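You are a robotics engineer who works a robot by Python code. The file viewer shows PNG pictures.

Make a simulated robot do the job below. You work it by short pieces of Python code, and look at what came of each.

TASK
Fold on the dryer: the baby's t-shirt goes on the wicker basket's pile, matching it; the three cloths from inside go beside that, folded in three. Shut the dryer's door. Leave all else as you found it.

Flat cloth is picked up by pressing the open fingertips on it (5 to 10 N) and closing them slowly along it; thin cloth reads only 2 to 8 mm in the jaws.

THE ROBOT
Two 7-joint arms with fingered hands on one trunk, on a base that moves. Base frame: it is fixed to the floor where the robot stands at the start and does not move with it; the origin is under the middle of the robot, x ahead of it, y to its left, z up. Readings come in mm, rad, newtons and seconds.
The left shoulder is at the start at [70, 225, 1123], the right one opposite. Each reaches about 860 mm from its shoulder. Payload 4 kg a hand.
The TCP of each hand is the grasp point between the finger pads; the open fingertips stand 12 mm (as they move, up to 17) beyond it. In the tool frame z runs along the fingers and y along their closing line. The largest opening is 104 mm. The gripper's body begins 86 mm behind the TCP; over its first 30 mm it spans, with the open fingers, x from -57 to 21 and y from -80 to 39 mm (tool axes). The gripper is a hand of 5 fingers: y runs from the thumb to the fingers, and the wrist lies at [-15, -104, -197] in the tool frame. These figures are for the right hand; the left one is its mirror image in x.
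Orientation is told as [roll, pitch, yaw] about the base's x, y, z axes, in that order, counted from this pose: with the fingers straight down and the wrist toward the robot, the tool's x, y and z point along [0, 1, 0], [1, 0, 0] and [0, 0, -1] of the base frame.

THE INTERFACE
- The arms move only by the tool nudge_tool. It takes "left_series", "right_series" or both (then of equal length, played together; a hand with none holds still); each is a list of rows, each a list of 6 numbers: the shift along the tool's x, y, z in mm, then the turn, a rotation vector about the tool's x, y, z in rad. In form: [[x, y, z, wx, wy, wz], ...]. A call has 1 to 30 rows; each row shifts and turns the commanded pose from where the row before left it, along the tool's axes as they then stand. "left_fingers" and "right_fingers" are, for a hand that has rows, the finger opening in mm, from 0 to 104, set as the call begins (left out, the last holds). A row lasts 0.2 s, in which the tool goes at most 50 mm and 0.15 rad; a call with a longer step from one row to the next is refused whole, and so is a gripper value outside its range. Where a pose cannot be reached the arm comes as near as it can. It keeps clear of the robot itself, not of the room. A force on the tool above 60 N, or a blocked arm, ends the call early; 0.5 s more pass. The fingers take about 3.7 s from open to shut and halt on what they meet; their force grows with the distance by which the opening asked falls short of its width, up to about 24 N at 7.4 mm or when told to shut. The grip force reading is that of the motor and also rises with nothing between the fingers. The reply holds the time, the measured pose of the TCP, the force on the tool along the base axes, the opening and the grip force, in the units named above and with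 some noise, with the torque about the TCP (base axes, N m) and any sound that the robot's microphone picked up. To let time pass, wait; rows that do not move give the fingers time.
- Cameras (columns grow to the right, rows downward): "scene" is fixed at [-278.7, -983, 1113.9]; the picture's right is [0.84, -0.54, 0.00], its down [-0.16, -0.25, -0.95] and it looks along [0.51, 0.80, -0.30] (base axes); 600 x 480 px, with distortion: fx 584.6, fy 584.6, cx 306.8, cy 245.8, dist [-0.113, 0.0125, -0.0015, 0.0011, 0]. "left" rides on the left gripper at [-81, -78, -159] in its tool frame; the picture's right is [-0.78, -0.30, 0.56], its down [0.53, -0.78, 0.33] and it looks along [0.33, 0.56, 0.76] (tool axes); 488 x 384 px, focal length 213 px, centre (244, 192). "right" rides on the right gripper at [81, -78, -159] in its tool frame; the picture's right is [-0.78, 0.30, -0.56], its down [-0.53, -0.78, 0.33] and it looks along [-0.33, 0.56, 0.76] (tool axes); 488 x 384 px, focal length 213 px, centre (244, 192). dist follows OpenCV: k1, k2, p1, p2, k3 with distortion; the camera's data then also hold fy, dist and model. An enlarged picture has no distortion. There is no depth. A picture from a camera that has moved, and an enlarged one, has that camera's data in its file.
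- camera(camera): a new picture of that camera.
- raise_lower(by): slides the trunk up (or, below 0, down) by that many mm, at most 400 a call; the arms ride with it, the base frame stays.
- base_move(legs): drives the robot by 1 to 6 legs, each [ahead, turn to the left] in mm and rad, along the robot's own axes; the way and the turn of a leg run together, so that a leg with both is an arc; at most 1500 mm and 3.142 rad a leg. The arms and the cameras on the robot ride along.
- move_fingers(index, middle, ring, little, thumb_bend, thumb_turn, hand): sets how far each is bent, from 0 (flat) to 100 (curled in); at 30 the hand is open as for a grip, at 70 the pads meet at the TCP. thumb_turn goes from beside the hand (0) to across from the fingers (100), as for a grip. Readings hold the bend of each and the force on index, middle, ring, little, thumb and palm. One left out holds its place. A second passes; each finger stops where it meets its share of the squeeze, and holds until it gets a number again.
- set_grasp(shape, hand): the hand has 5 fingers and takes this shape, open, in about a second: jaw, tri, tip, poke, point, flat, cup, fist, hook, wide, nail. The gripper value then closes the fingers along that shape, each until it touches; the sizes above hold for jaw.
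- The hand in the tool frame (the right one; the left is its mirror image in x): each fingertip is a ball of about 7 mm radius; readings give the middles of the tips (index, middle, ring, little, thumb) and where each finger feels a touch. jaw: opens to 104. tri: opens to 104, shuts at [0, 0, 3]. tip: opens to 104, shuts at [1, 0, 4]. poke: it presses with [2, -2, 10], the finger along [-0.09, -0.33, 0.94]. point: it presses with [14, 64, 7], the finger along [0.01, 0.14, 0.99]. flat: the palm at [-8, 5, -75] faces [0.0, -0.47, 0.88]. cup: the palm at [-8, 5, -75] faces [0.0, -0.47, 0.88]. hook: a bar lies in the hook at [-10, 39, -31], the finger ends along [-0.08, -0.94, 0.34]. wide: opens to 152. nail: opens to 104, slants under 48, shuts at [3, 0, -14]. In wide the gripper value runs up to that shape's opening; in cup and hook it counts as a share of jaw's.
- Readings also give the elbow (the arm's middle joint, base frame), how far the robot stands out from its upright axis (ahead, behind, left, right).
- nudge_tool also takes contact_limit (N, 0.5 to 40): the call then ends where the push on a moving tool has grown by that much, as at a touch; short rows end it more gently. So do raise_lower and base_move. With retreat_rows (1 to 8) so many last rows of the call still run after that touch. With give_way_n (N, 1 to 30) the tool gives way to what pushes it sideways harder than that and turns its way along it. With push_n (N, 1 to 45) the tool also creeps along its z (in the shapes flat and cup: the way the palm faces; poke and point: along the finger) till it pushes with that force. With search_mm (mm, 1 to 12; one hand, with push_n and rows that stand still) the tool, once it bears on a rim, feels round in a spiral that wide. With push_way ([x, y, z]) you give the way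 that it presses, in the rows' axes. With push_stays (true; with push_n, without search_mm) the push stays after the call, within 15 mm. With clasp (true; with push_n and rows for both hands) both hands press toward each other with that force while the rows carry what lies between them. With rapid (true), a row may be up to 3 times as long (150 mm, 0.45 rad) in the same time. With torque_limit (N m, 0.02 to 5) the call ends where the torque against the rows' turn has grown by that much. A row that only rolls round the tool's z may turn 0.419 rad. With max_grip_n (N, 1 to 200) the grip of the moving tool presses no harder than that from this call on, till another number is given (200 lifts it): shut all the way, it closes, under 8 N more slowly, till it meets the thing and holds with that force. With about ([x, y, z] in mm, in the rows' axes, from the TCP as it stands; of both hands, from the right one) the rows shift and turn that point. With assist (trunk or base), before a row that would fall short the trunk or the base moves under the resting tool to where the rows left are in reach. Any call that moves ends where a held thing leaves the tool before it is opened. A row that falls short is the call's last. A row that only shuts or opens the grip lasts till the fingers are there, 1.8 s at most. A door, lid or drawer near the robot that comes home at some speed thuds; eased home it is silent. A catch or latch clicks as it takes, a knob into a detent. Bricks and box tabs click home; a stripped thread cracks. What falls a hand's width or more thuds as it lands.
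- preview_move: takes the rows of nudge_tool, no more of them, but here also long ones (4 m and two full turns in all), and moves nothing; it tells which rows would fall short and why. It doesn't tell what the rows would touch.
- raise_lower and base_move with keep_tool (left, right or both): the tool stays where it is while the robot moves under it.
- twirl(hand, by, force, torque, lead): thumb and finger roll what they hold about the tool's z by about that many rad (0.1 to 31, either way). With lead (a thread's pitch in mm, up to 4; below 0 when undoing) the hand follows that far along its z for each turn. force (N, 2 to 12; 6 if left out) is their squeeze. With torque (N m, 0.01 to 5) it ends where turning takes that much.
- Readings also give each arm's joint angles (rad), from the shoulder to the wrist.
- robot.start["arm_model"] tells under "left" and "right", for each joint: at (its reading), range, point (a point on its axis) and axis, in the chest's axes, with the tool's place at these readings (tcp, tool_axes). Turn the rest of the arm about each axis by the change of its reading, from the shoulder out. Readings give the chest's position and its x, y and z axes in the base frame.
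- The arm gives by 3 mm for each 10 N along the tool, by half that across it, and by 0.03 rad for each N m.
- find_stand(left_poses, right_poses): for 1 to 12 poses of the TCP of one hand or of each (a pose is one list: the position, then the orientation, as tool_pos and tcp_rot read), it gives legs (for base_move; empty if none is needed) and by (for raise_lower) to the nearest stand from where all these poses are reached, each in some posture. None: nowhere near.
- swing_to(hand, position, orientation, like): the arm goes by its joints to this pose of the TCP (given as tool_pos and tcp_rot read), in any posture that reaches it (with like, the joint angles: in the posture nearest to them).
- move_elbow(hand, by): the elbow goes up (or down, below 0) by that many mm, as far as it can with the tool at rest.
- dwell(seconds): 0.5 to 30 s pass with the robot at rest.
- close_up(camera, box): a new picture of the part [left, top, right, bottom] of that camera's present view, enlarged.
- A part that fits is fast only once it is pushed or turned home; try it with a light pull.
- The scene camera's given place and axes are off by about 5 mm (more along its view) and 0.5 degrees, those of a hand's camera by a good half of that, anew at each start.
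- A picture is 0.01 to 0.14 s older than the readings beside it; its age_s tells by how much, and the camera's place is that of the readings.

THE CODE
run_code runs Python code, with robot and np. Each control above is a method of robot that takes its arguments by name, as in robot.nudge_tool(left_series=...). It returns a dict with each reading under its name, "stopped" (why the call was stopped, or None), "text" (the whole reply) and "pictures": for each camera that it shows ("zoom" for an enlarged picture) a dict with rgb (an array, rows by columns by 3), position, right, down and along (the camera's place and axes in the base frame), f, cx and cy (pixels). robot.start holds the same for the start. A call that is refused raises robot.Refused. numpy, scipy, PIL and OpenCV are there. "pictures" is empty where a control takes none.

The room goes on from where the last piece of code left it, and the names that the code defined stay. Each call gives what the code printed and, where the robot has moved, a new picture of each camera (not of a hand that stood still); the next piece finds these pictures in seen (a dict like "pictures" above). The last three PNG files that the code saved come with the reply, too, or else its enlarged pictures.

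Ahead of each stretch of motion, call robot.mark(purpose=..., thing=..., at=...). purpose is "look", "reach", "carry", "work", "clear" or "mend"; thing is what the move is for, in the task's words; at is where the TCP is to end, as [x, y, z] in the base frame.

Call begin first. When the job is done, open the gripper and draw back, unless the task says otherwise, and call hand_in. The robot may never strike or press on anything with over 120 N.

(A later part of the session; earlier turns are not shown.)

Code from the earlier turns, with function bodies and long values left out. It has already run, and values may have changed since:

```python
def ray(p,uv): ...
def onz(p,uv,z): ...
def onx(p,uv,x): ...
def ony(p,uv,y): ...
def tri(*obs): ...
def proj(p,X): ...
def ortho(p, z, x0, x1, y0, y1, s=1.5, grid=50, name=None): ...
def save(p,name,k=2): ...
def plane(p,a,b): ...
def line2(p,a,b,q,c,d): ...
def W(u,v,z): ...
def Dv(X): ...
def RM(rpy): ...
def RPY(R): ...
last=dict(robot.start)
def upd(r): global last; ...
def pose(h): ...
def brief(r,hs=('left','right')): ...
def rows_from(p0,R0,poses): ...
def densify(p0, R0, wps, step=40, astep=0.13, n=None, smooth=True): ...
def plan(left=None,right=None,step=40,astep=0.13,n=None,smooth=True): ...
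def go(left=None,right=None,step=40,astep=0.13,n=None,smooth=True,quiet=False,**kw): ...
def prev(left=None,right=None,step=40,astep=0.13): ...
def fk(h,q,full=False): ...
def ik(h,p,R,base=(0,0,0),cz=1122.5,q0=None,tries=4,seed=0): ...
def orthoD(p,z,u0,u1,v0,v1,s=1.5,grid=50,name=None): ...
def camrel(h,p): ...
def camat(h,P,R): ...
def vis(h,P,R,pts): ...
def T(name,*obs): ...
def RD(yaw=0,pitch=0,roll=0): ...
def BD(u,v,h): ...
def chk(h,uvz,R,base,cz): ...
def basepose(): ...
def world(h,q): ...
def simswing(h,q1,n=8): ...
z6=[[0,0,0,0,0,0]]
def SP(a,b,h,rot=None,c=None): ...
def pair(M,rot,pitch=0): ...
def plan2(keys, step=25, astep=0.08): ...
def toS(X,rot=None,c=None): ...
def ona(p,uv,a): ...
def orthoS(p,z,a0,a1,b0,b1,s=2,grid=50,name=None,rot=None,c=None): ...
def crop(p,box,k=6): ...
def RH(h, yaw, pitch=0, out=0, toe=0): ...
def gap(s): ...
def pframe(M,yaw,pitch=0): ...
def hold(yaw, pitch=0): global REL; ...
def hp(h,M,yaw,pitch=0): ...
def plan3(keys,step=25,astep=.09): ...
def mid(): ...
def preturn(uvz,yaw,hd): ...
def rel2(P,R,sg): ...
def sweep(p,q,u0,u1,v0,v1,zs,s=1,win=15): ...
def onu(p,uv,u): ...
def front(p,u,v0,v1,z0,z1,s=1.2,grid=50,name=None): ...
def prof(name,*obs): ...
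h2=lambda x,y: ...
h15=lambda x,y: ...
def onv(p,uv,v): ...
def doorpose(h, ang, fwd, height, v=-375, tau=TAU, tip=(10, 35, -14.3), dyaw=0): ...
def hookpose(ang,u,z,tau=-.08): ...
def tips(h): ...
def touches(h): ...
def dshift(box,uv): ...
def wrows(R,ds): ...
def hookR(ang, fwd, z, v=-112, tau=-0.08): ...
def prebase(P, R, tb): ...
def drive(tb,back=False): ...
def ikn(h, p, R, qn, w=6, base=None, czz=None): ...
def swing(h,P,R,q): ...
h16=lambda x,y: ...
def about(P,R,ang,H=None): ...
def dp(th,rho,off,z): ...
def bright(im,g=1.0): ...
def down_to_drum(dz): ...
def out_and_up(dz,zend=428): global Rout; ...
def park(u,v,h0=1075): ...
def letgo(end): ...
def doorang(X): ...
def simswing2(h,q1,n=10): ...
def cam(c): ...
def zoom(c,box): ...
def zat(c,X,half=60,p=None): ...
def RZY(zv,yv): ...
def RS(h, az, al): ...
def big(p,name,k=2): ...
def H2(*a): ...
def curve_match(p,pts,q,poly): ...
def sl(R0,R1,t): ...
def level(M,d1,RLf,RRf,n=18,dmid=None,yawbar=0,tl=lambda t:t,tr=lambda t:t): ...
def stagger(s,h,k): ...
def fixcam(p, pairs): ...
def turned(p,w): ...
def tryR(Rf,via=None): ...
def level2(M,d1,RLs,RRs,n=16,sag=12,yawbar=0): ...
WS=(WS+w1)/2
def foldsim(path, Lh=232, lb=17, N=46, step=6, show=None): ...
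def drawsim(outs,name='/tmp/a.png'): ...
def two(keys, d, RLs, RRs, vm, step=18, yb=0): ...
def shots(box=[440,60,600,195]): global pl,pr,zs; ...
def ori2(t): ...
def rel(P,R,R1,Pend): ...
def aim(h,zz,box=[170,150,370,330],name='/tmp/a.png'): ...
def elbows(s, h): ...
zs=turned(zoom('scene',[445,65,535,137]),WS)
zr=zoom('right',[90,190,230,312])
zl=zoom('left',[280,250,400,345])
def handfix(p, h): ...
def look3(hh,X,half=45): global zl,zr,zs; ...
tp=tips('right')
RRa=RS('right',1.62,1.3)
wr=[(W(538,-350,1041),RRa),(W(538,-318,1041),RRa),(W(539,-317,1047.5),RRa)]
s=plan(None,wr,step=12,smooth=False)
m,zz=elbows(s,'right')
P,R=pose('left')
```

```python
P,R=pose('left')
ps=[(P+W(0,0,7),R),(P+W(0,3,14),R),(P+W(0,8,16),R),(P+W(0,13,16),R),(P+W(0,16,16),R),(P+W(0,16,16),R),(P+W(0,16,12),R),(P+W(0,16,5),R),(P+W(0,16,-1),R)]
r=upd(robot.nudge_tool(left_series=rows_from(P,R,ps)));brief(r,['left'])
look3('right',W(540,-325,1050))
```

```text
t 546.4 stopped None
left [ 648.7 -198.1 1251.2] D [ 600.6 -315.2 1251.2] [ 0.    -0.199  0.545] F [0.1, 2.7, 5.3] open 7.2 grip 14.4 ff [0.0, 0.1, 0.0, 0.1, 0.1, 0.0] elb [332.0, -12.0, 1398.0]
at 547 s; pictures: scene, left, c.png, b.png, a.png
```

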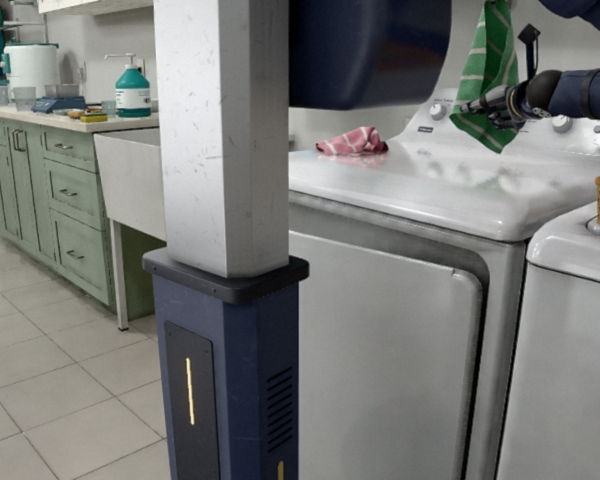

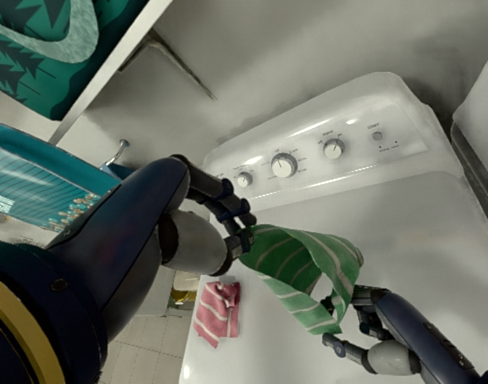

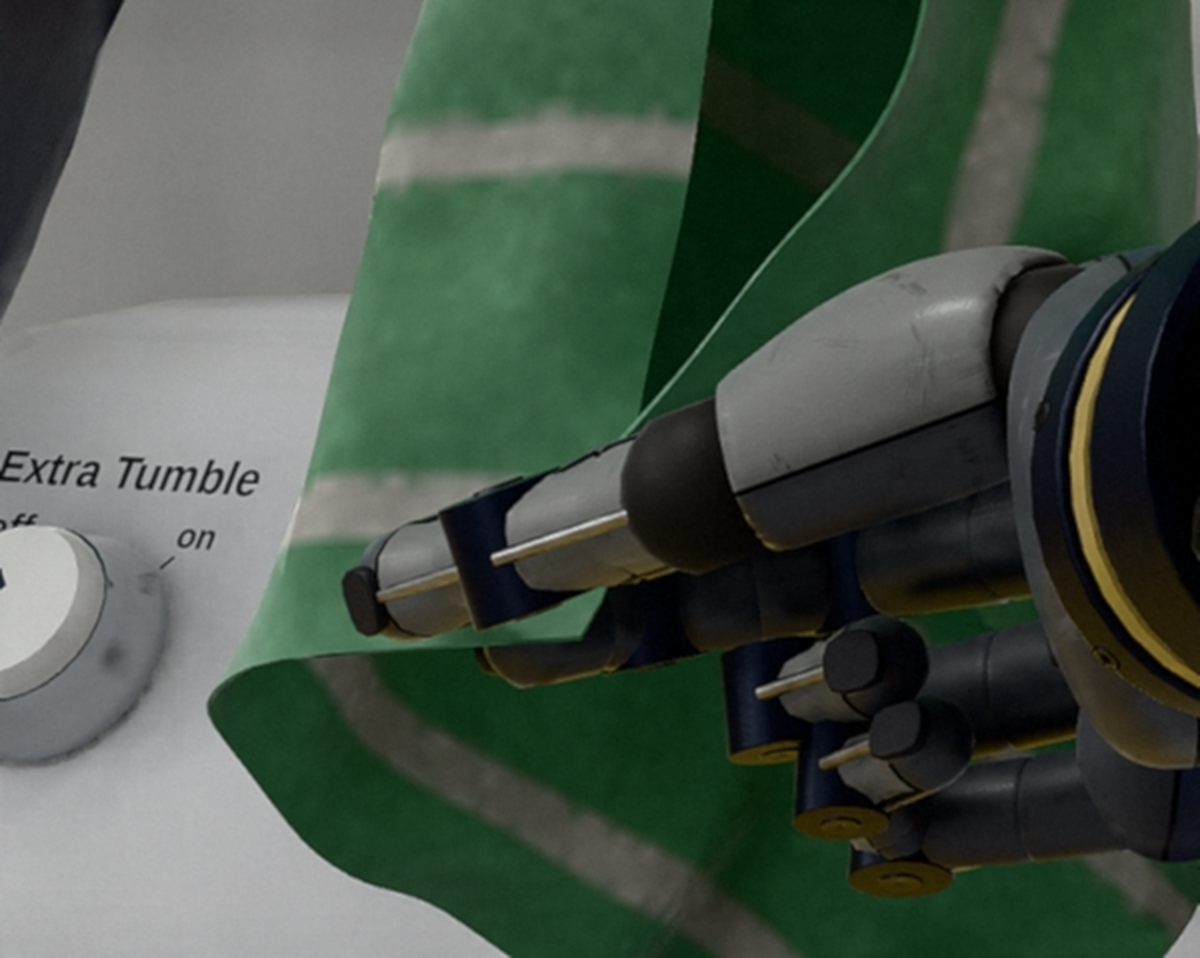

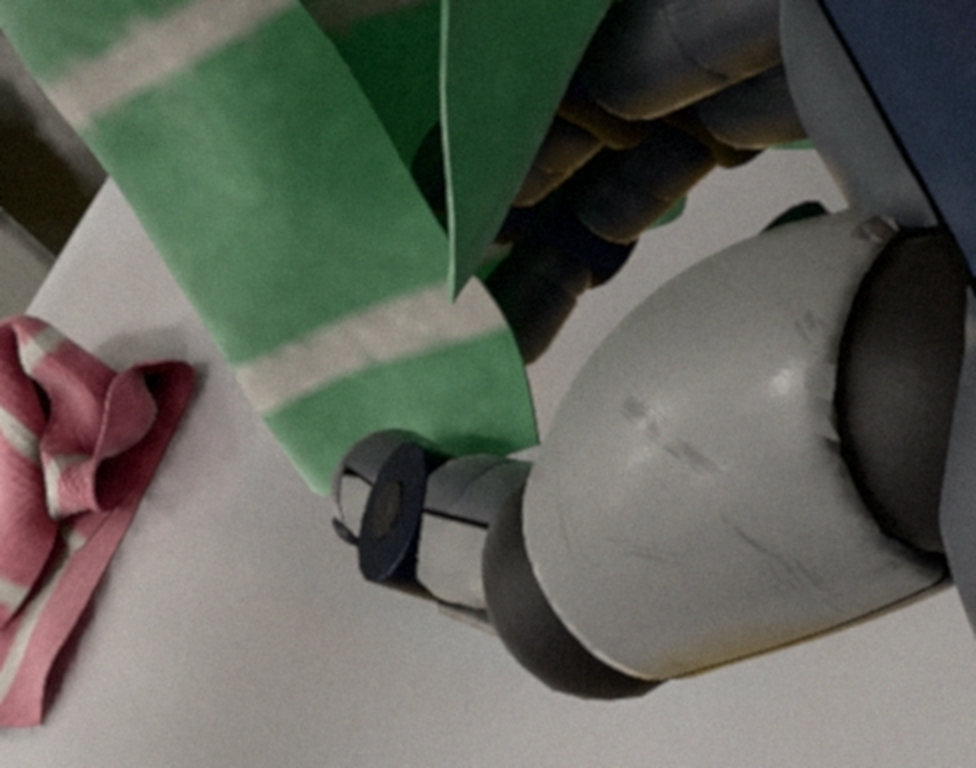

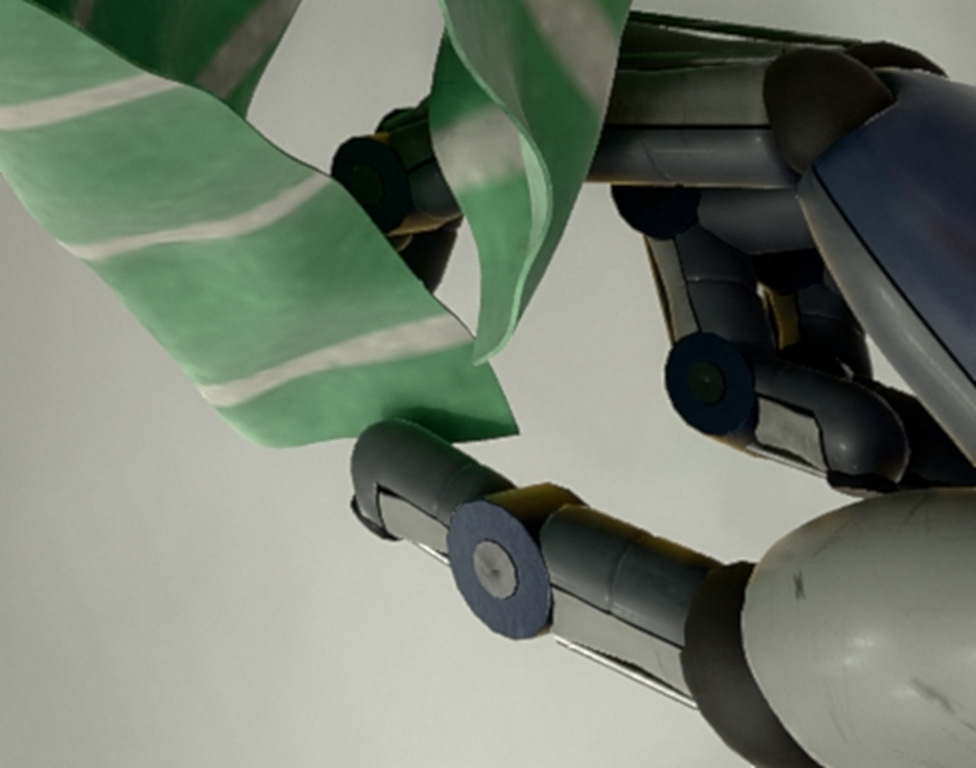

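```python
r=upd(robot.nudge_tool(right_series=z6*5,right_fingers=0));brief(r,['right']);print(last['right_fingertips'],last['right_joint angles'],Dv(last['right_elbow']).round())
look3('right',W(540,-325,1050))
print(np.linalg.norm(pose('left')[0]-pose('right')[0]))
```

```text
t 550.4 stopped None
right [ 588.4 -210.7 1047.9] D [ 539.  -316.4 1047.9] [ 1.302 -0.002  0.234] F [3.7, 1.2, 4.4] open 0.0 grip 13.8 ff [0.0, 0.0, 0.0, 0.1, 0.0, 0.0] elb [478.0, -729.0, 1111.0]
[[7.5, 2.6, 3.6], [-6.9, 2.8, 6.2], [-25.1, -5.9, -64.5], [-37.1, -5.3, -69.8], [-0.8, -6.0, 4.0]] [0.965, 0.721, -1.37, 1.909, 0.005, -0.353, 2.52] [ 334. -805. 1111.]
211.68006519273357
at 551 s; pictures: scene, right, c.png, b.png, a.png
```

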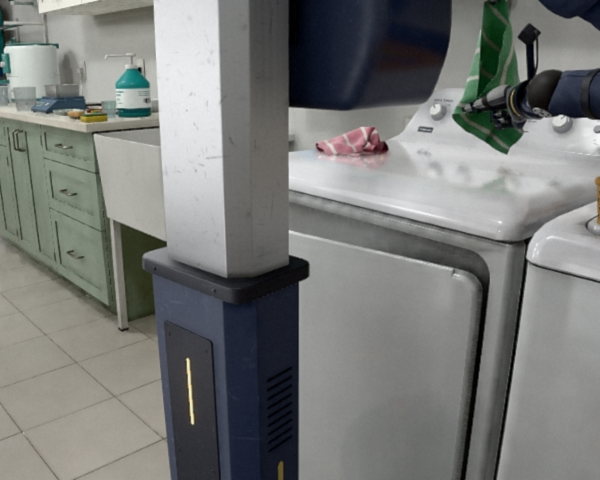

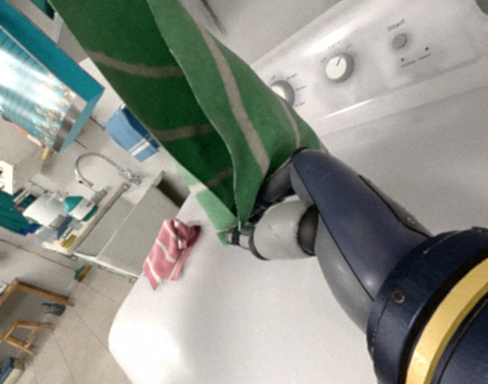

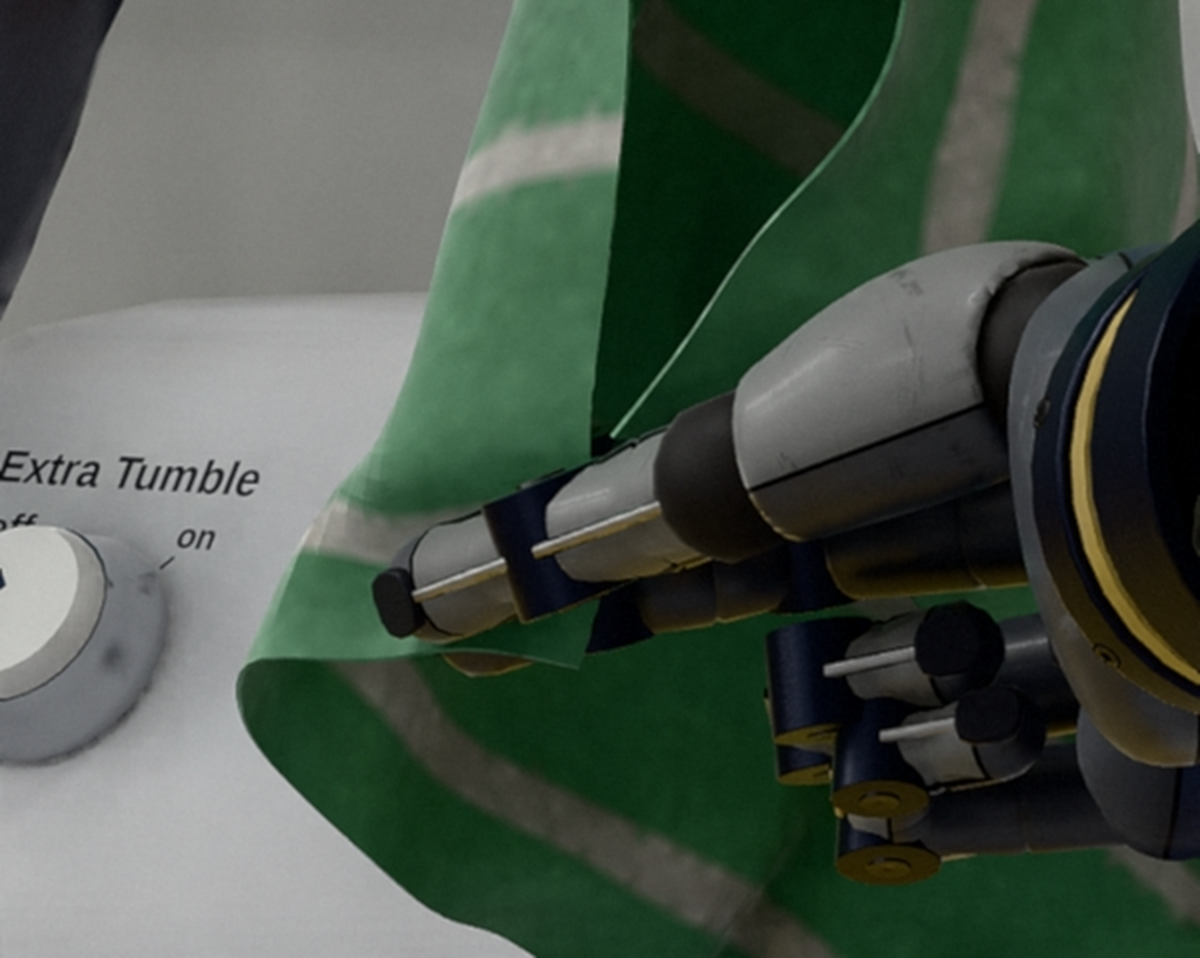

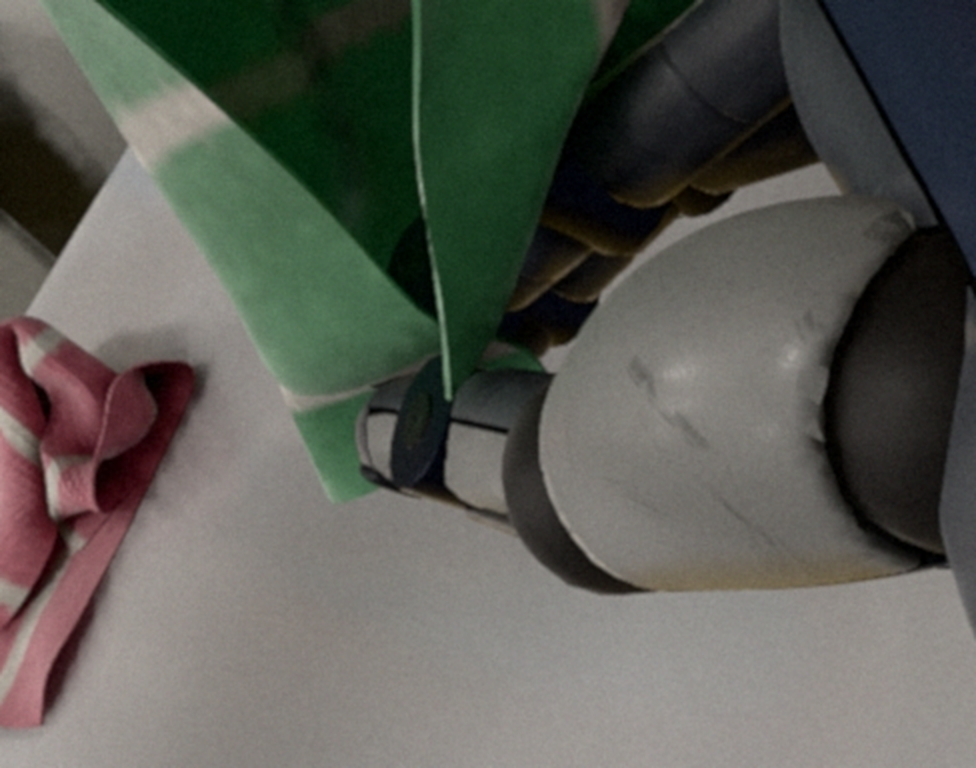

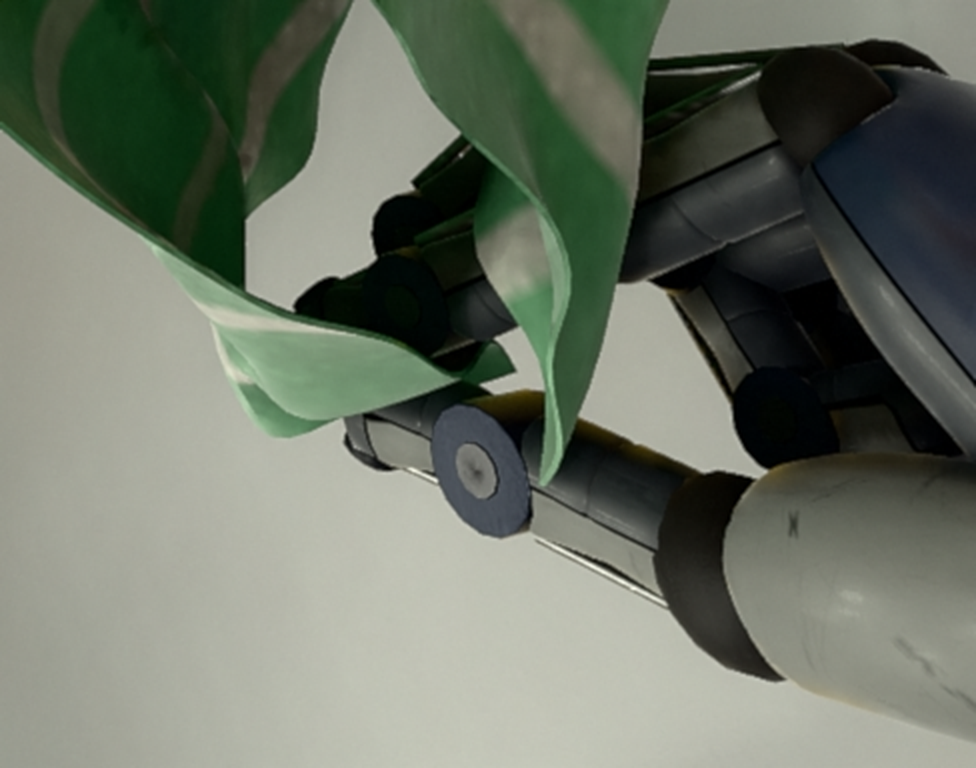

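```python
brief(last)
print(tips('left'),tips('right'),basepose())
ps=cam('scene');big(ps,'/tmp/c.png');pl=cam('left');pr=cam('right');big(pl,'/tmp/a.png');big(pr,'/tmp/b.png')
```

```text
t 550.4 stopped None
left [ 648.  -197.7 1250.6] D [ 599.9 -314.7 1250.6] [-0.002 -0.199  0.546] F [-0.3, 2.6, 3.2] open 7.0 grip 14.1 ff [0.1, 0.1, 0.0, 0.0, 0.1, 0.0] elb [332.0, -11.0, 1397.0]
right [ 588.4 -210.7 1047.9] D [ 539.  -316.4 1047.9] [ 1.302 -0.002  0.234] F [3.7, 1.2, 4.4] open 0.0 grip 13.8 ff [0.0, 0.0, 0.0, 0.1, 0.0, 0.0] elb [478.0, -729.0, 1111.0]
[[ 610.5 -320.5 1248.2]
 [ 603.9 -304.  1250.1]
 [ 575.2 -296.9 1313.1]
 [ 569.3 -287.2 1318.2]
 [ 595.  -317.5 1248.7]] [[ 541.3 -310.8 1054.2]
 [ 541.6 -312.1 1039.6]
 [ 536.3 -385.5 1040.8]
 [ 537.3 -393.7 1030.7]
 [ 532.8 -313.1 1046.1]] [   2.222 -409.96     0.109]
at 552 s; pictures: c.png, a.png, b.png
```

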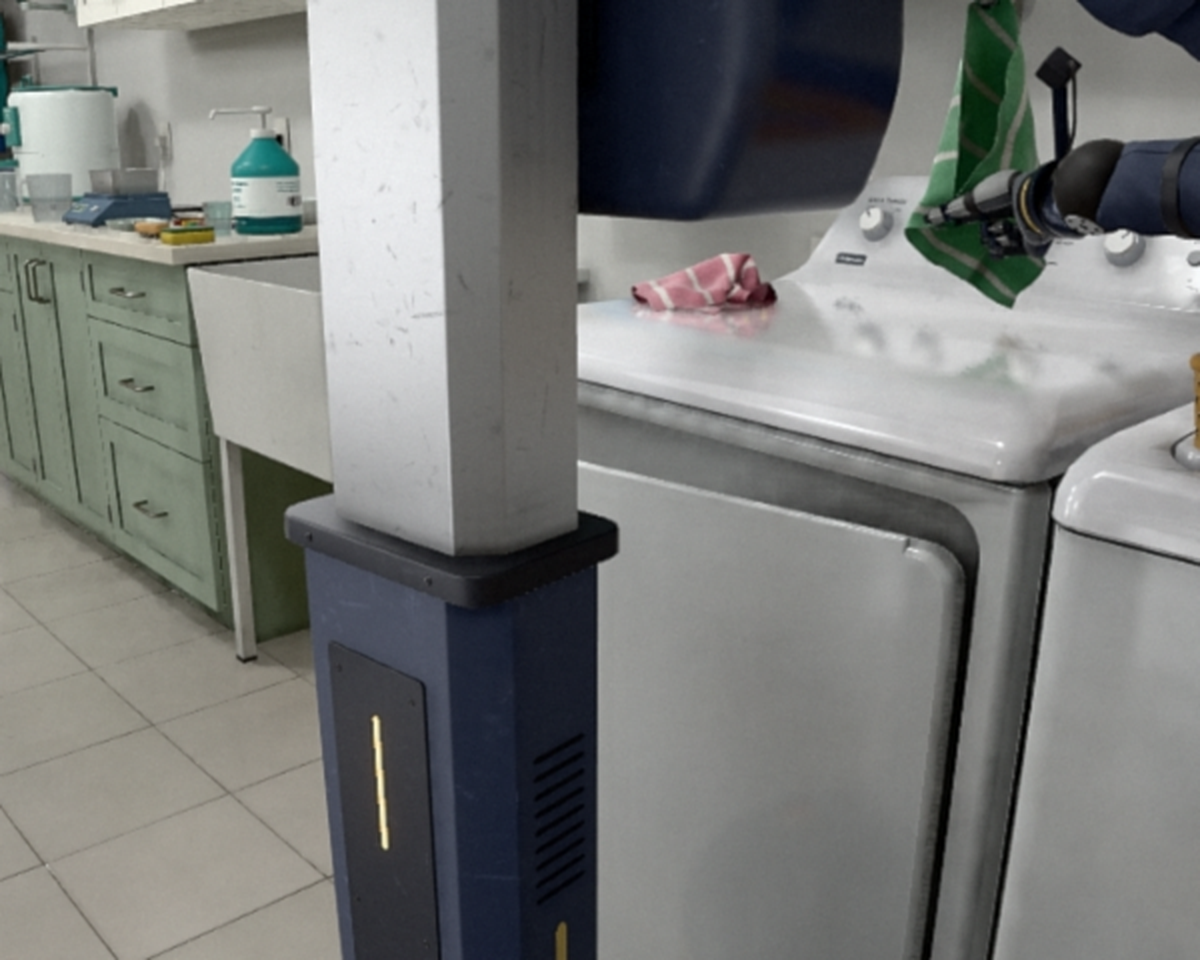

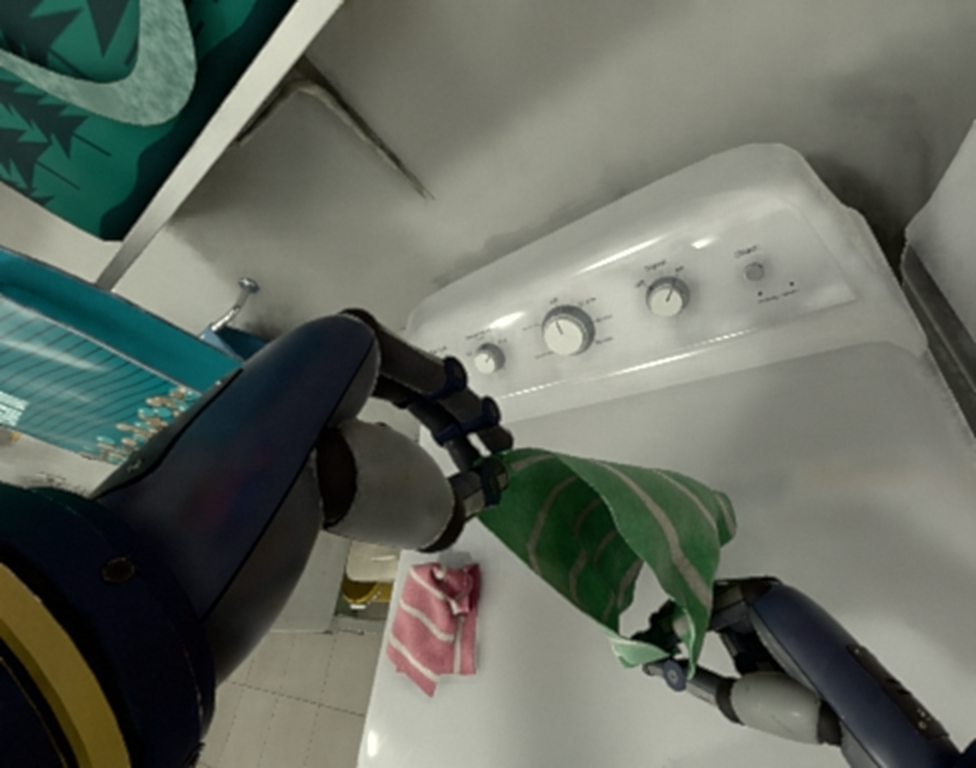

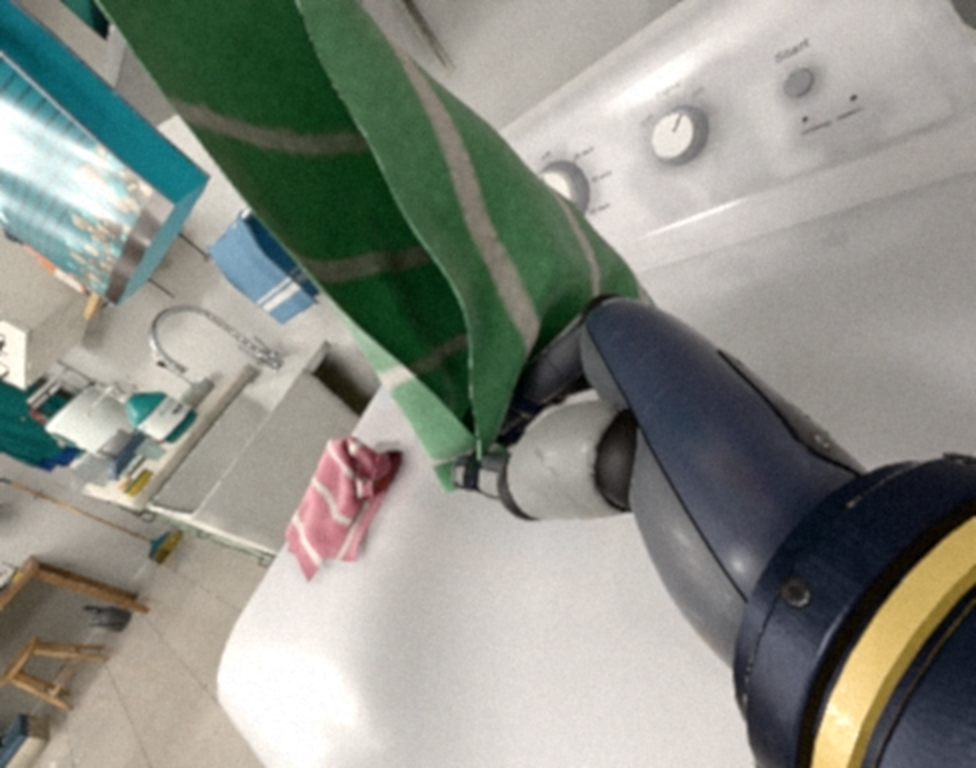

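```python
for (yl,M) in [(-1.7,W(540,-330,1190)),(-1.4,W(540,-330,1190)),(-1.7,W(540,-380,1190))]:
    s=level2(M,203,[(1,RH('left',yl,-.15,0))],[(1,RH('right',.1,-.1,.4))],n=20,sag=16)
    print(yl,gap(s));print(robot.preview_move(**s)['text']);elbows(s,'right');elbows(s,'left')
```

```text
-1.7 [133. 136. 142. 144. 144. 146. 151. 158. 158. 152. 147. 142. 137. 134. 132. 130. 130. 131. 133. 136.]
every row is in reach
left fingertips at the last pose, as now bent (base frame): [[565.0, -132.0, 1189.0], [583.0, -131.0, 1190.0], [598.0, -109.0, 1255.0], [610.0, -107.0, 1259.0], [573.0, -119.0, 1189.0]]
right fingertips at the last pose, as now bent (base frame): [[612.0, -314.0, 1191.0], [616.0, -327.0, 1184.0], [617.0, -373.0, 1241.0], [620.0, -386.0, 1241.0], [605.0, -325.0, 1186.0]]
right margin 0.37 err 0.0 lowest elbow 1118 end q [ 1.49  0.78 -1.14  2.08  1.08 -1.37  1.39] [ 366. -817. 1244.]
left margin 0.33 err 0.0 lowest elbow 1333 end q [ 1.86  0.64 -1.72  1.25  2.53 -1.39 -1.24] [ 292.   30. 1333.]
-1.4 [132. 135. 140. 142. 140. 139. 141. 145. 151. 156. 151. 146. 142. 138. 135. 133. 132. 131. 132. 134.]
every row is in reach
left fingertips at the last pose, as now bent (base frame): [[567.0, -134.0, 1189.0], [584.0, -128.0, 1190.0], [592.0, -103.0, 1255.0], [603.0, -97.0, 1259.0], [571.0, -119.0, 1189.0]]
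right fingertips at the last pose, as now bent (base frame): [[612.0, -314.0, 1191.0], [616.0, -327.0, 1184.0], [617.0, -373.0, 1241.0], [620.0, -386.0, 1241.0], [605.0, -325.0, 1186.0]]
right margin 0.37 err 0.0 lowest elbow 1118 end q [ 1.49  0.78 -1.14  2.08  1.08 -1.37  1.39] [ 366. -817. 1244.]
left margin 0.44 err 0.0 lowest elbow 1337 end q [ 1.91  0.75 -1.74  1.45  2.42 -1.13 -0.93] [ 264.   58. 1337.]
-1.7 [133. 136. 142. 144. 144. 146. 151. 158. 158. 152. 147. 142. 137. 134. 132. 130. 130. 131. 133. 136.]
every row is in reach
left fingertips at the last pose, as now bent (base frame): [[574.0, -181.0, 1189.0], [592.0, -180.0, 1190.0], [607.0, -158.0, 1255.0], [618.0, -156.0, 1259.0], [582.0, -168.0, 1189.0]]
right fingertips at the last pose, as now bent (base frame): [[621.0, -364.0, 1190.0], [626.0, -376.0, 1183.0], [626.0, -422.0, 1241.0], [629.0, -435.0, 1241.0], [614.0, -374.0, 1186.0]]
right margin 0.36 err 0.0 lowest elbow 1118 end q [ 1.44  0.93 -1.07  2.12  1.15 -1.32  1.28] [ 333. -856. 1238.]
left margin 0.35 err 0.0 lowest elbow 1335 end q [ 1.85  0.56 -1.69  1.28  2.51 -1.31 -1.16] [ 307.   10. 1335.]
at 552 s; pictures: scene
```

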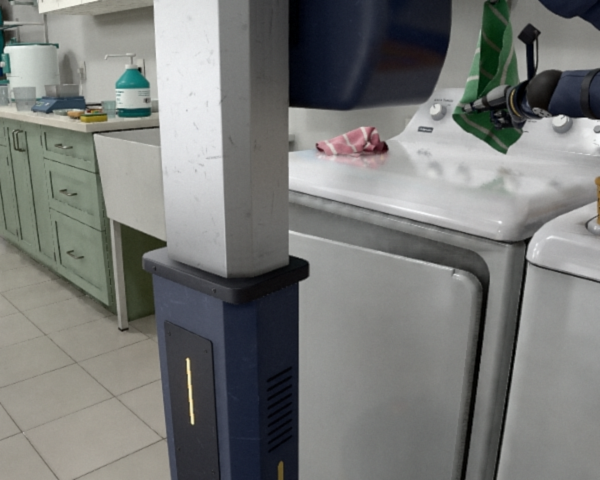

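```python
M=W(535,-350,1188)
s=level2(M,203,[(1,RH('left',-1.6,-.15,0))],[(1,RH('right',.1,-.1,.4))],n=20,sag=16)
pv=robot.preview_move(**s)['text'];print(pv[:40],gap(s).min());elbows(s,'right')
if pv.startswith('every') and gap(s).min()>10:
    robot.mark(purpose='work',thing='green cloth',at=list(M))
    r=upd(robot.nudge_tool(**s));brief(r)
    shots([420,0,600,180])
```

```text
every row is in reach
left fingertips at 130.0
right margin 0.35 err 0.0 lowest elbow 1118 end q [ 1.46  0.85 -1.11  2.12  1.1  -1.35  1.36] [ 352. -834. 1240.]
t 556.1 stopped None
left [ 572.5 -145.6 1188.5] D [ 535.5 -249.5 1188.5] [ 0.    -0.152 -1.414] F [-0.5, -0.9, 3.0] open 5.5 grip 13.8 ff [0.0, 0.0, 0.0, 0.0, 0.0, 0.0] elb [289.0, 85.0, 1267.0]
right [ 610.6 -343.7 1188.6] D [ 536.1 -451.2 1188.6] [ 0.405 -0.098  0.286] F [0.5, 0.5, 0.4] open 0.0 grip 13.8 ff [0.0, 0.0, 0.0, 0.0, 0.0, 0.0] elb [463.0, -769.0, 1386.0]
at 557 s; pictures: scene, right, left, c.png, a.png, b.png
```

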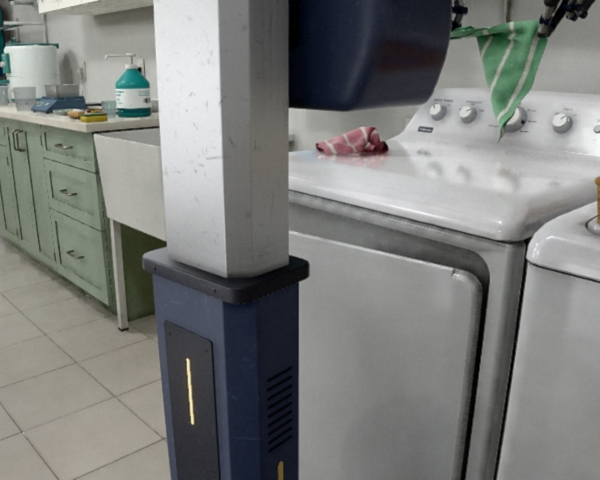

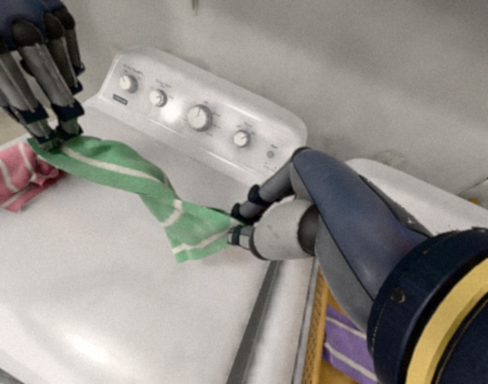

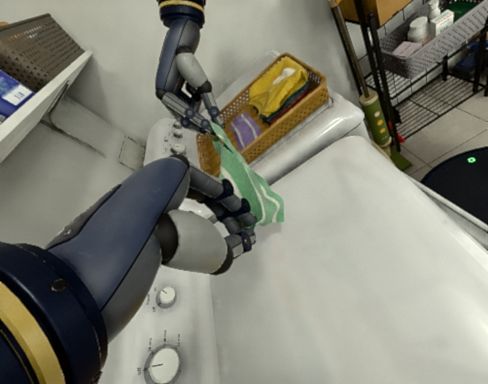

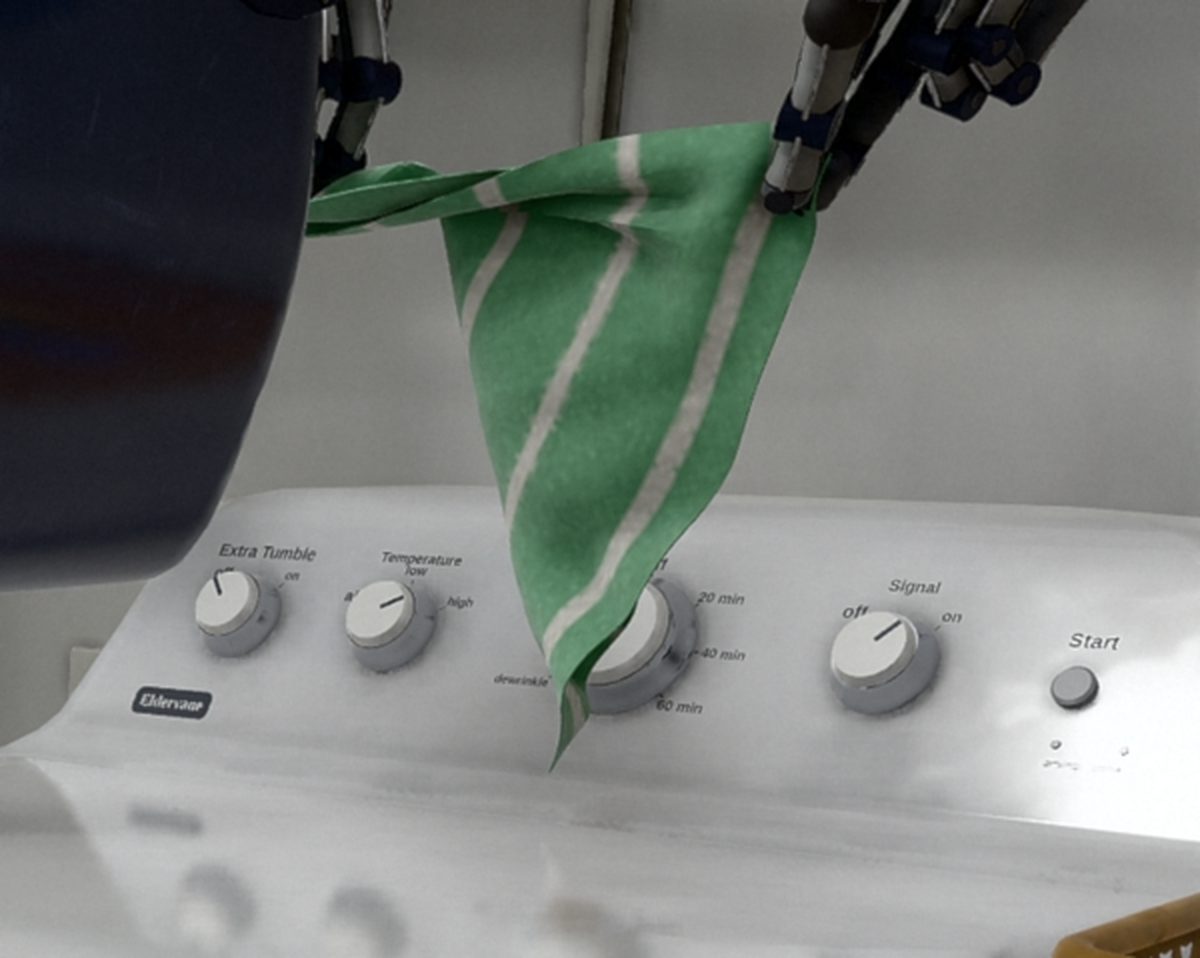

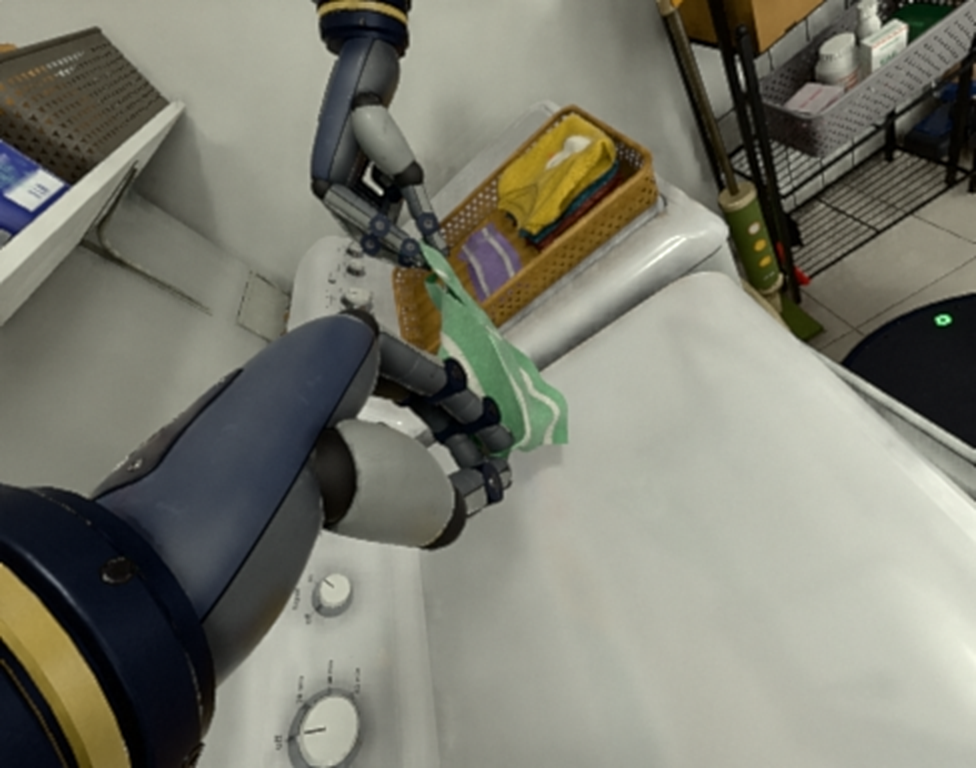

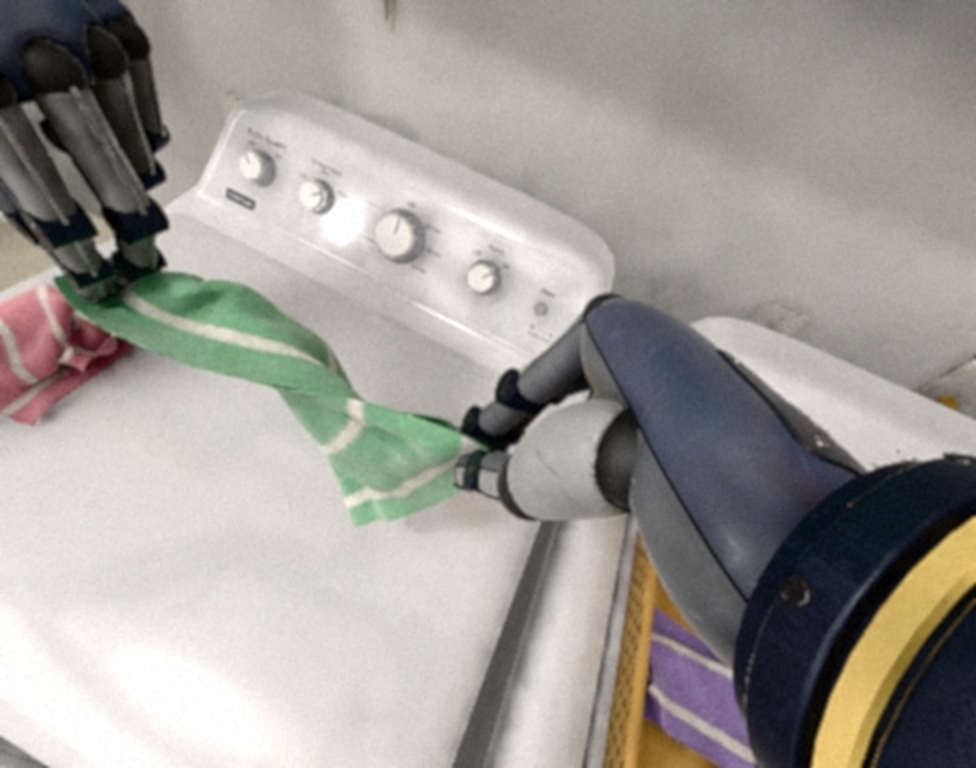

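```python
zs=turned(zoom('scene',[470,0,570,80]),WS);big(zs,'/tmp/c.png',2)
zr=zoom('right',[130,160,270,272]);big(zr,'/tmp/b.png',2)
zl=zoom('left',[170,100,310,240]);big(zl,'/tmp/a.png',2)
```

```text
at 557 s; pictures: c.png, b.png, a.png
```

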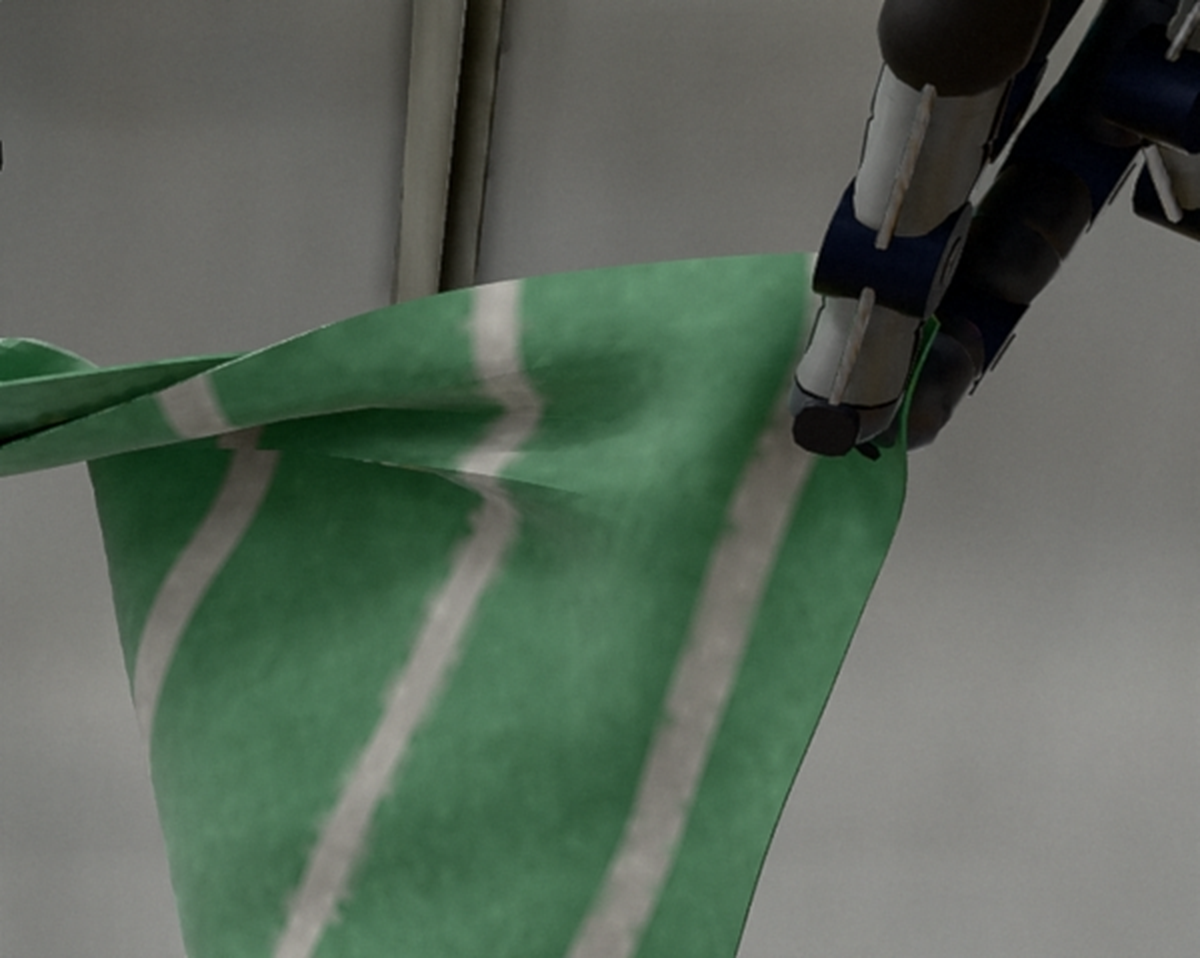

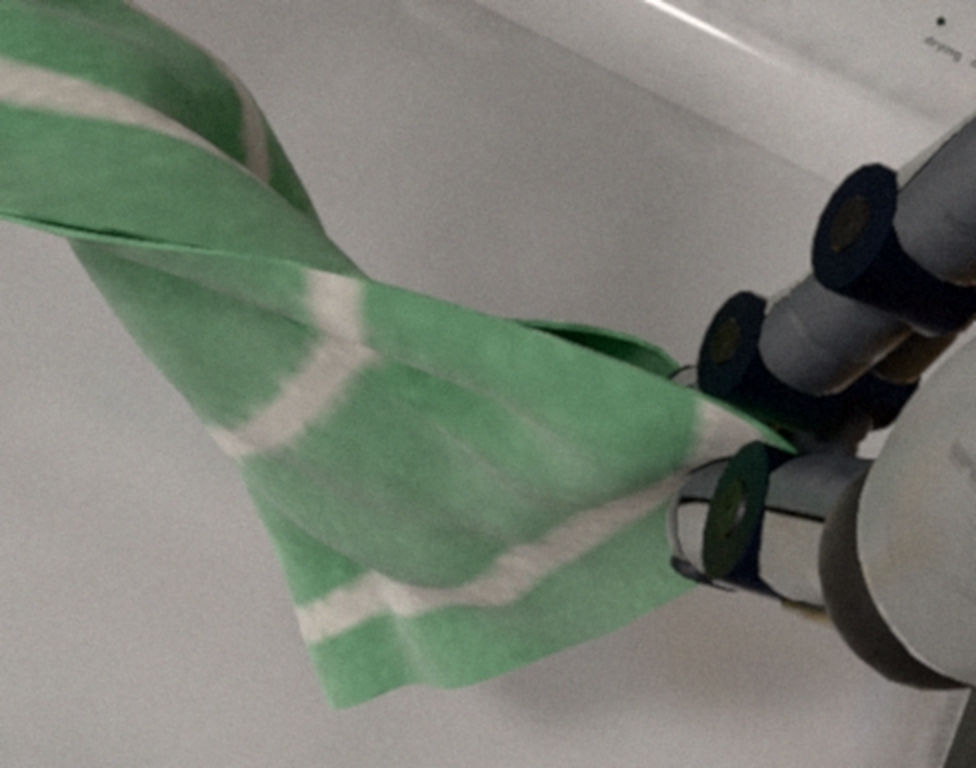

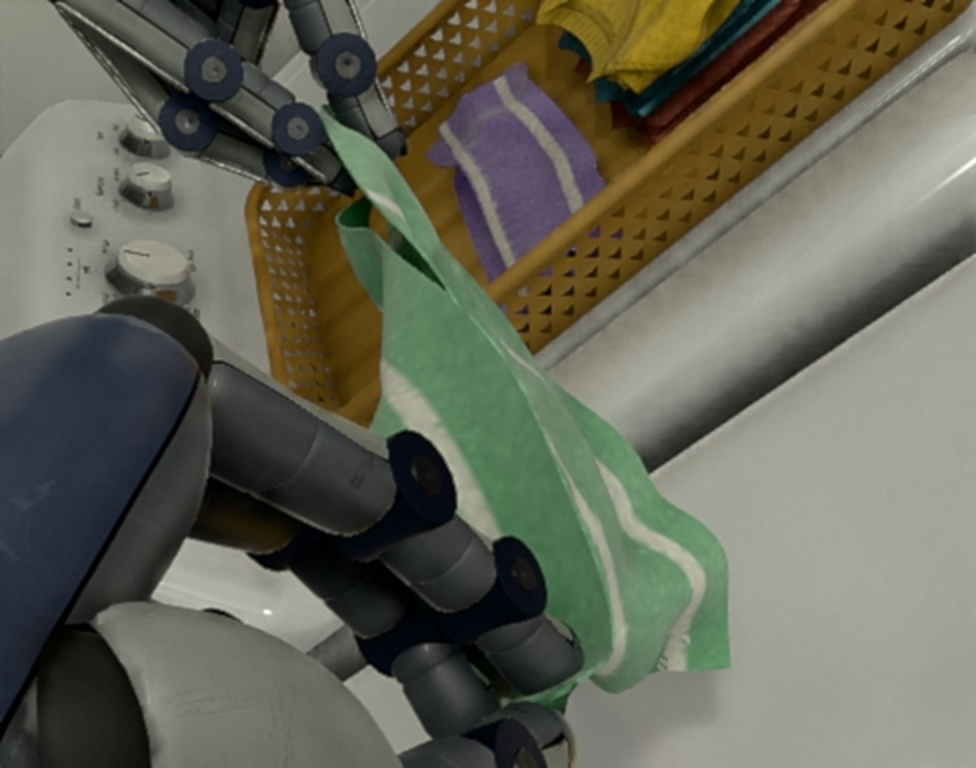

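```python
zl=zoom('left',[195,115,250,160]);big(zl,'/tmp/a.png',2)
zr=zoom('right',[200,190,270,246]);big(zr,'/tmp/b.png',2)
zs=turned(zoom('scene',[440,0,510,56]),WS);big(zs,'/tmp/c.png',2)
print(tips('right'),last['right_fingertips'])
print([k for k in last if 'right' in k])
for k in last:
    if 'right' in k and ('touch' in k or 'bend' in k):print(k,last[k])
```

```text
[[ 537.8 -442.7 1188.5]
 [ 540.3 -455.9 1182. ]
 [ 531.5 -501.8 1239.2]
 [ 531.8 -514.1 1238.7]
 [ 530.4 -450.9 1184. ]] [[7.5, 2.6, 3.6], [-7.4, 3.1, 4.4], [-25.6, -4.5, -66.8], [-37.1, -5.5, -71.3], [-0.8, -6.0, 4.0]]
['right_tool_pos', 'right_tcp_rot', 'right_wrist_force', 'right_moment', 'right_opening', 'right_grip_force', 'right_shape', 'right_bend', 'right_finger forces', 'right_fingertips', 'right_joint angles', 'right_elbow', "right joints allow a turn about the tool's z of", 'right_mean force', 'right_touch', 'right hand out of reach, approached as far as the arm can', 'the right forearm leant on something, up to 29 N', 'stopped in row 11 (right hand)', 'the right forearm leant on something, up to 12 N', 'the right forearm leant on something, up to 10 N']
right_bend [69.0, 71.0, 100.0, 100.0, 70.0, 100.0]
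right_touch [None, None, None, None, [5.4, -44.8, 10.3]]
at 557 s; pictures: a.png, b.png, c.png
```

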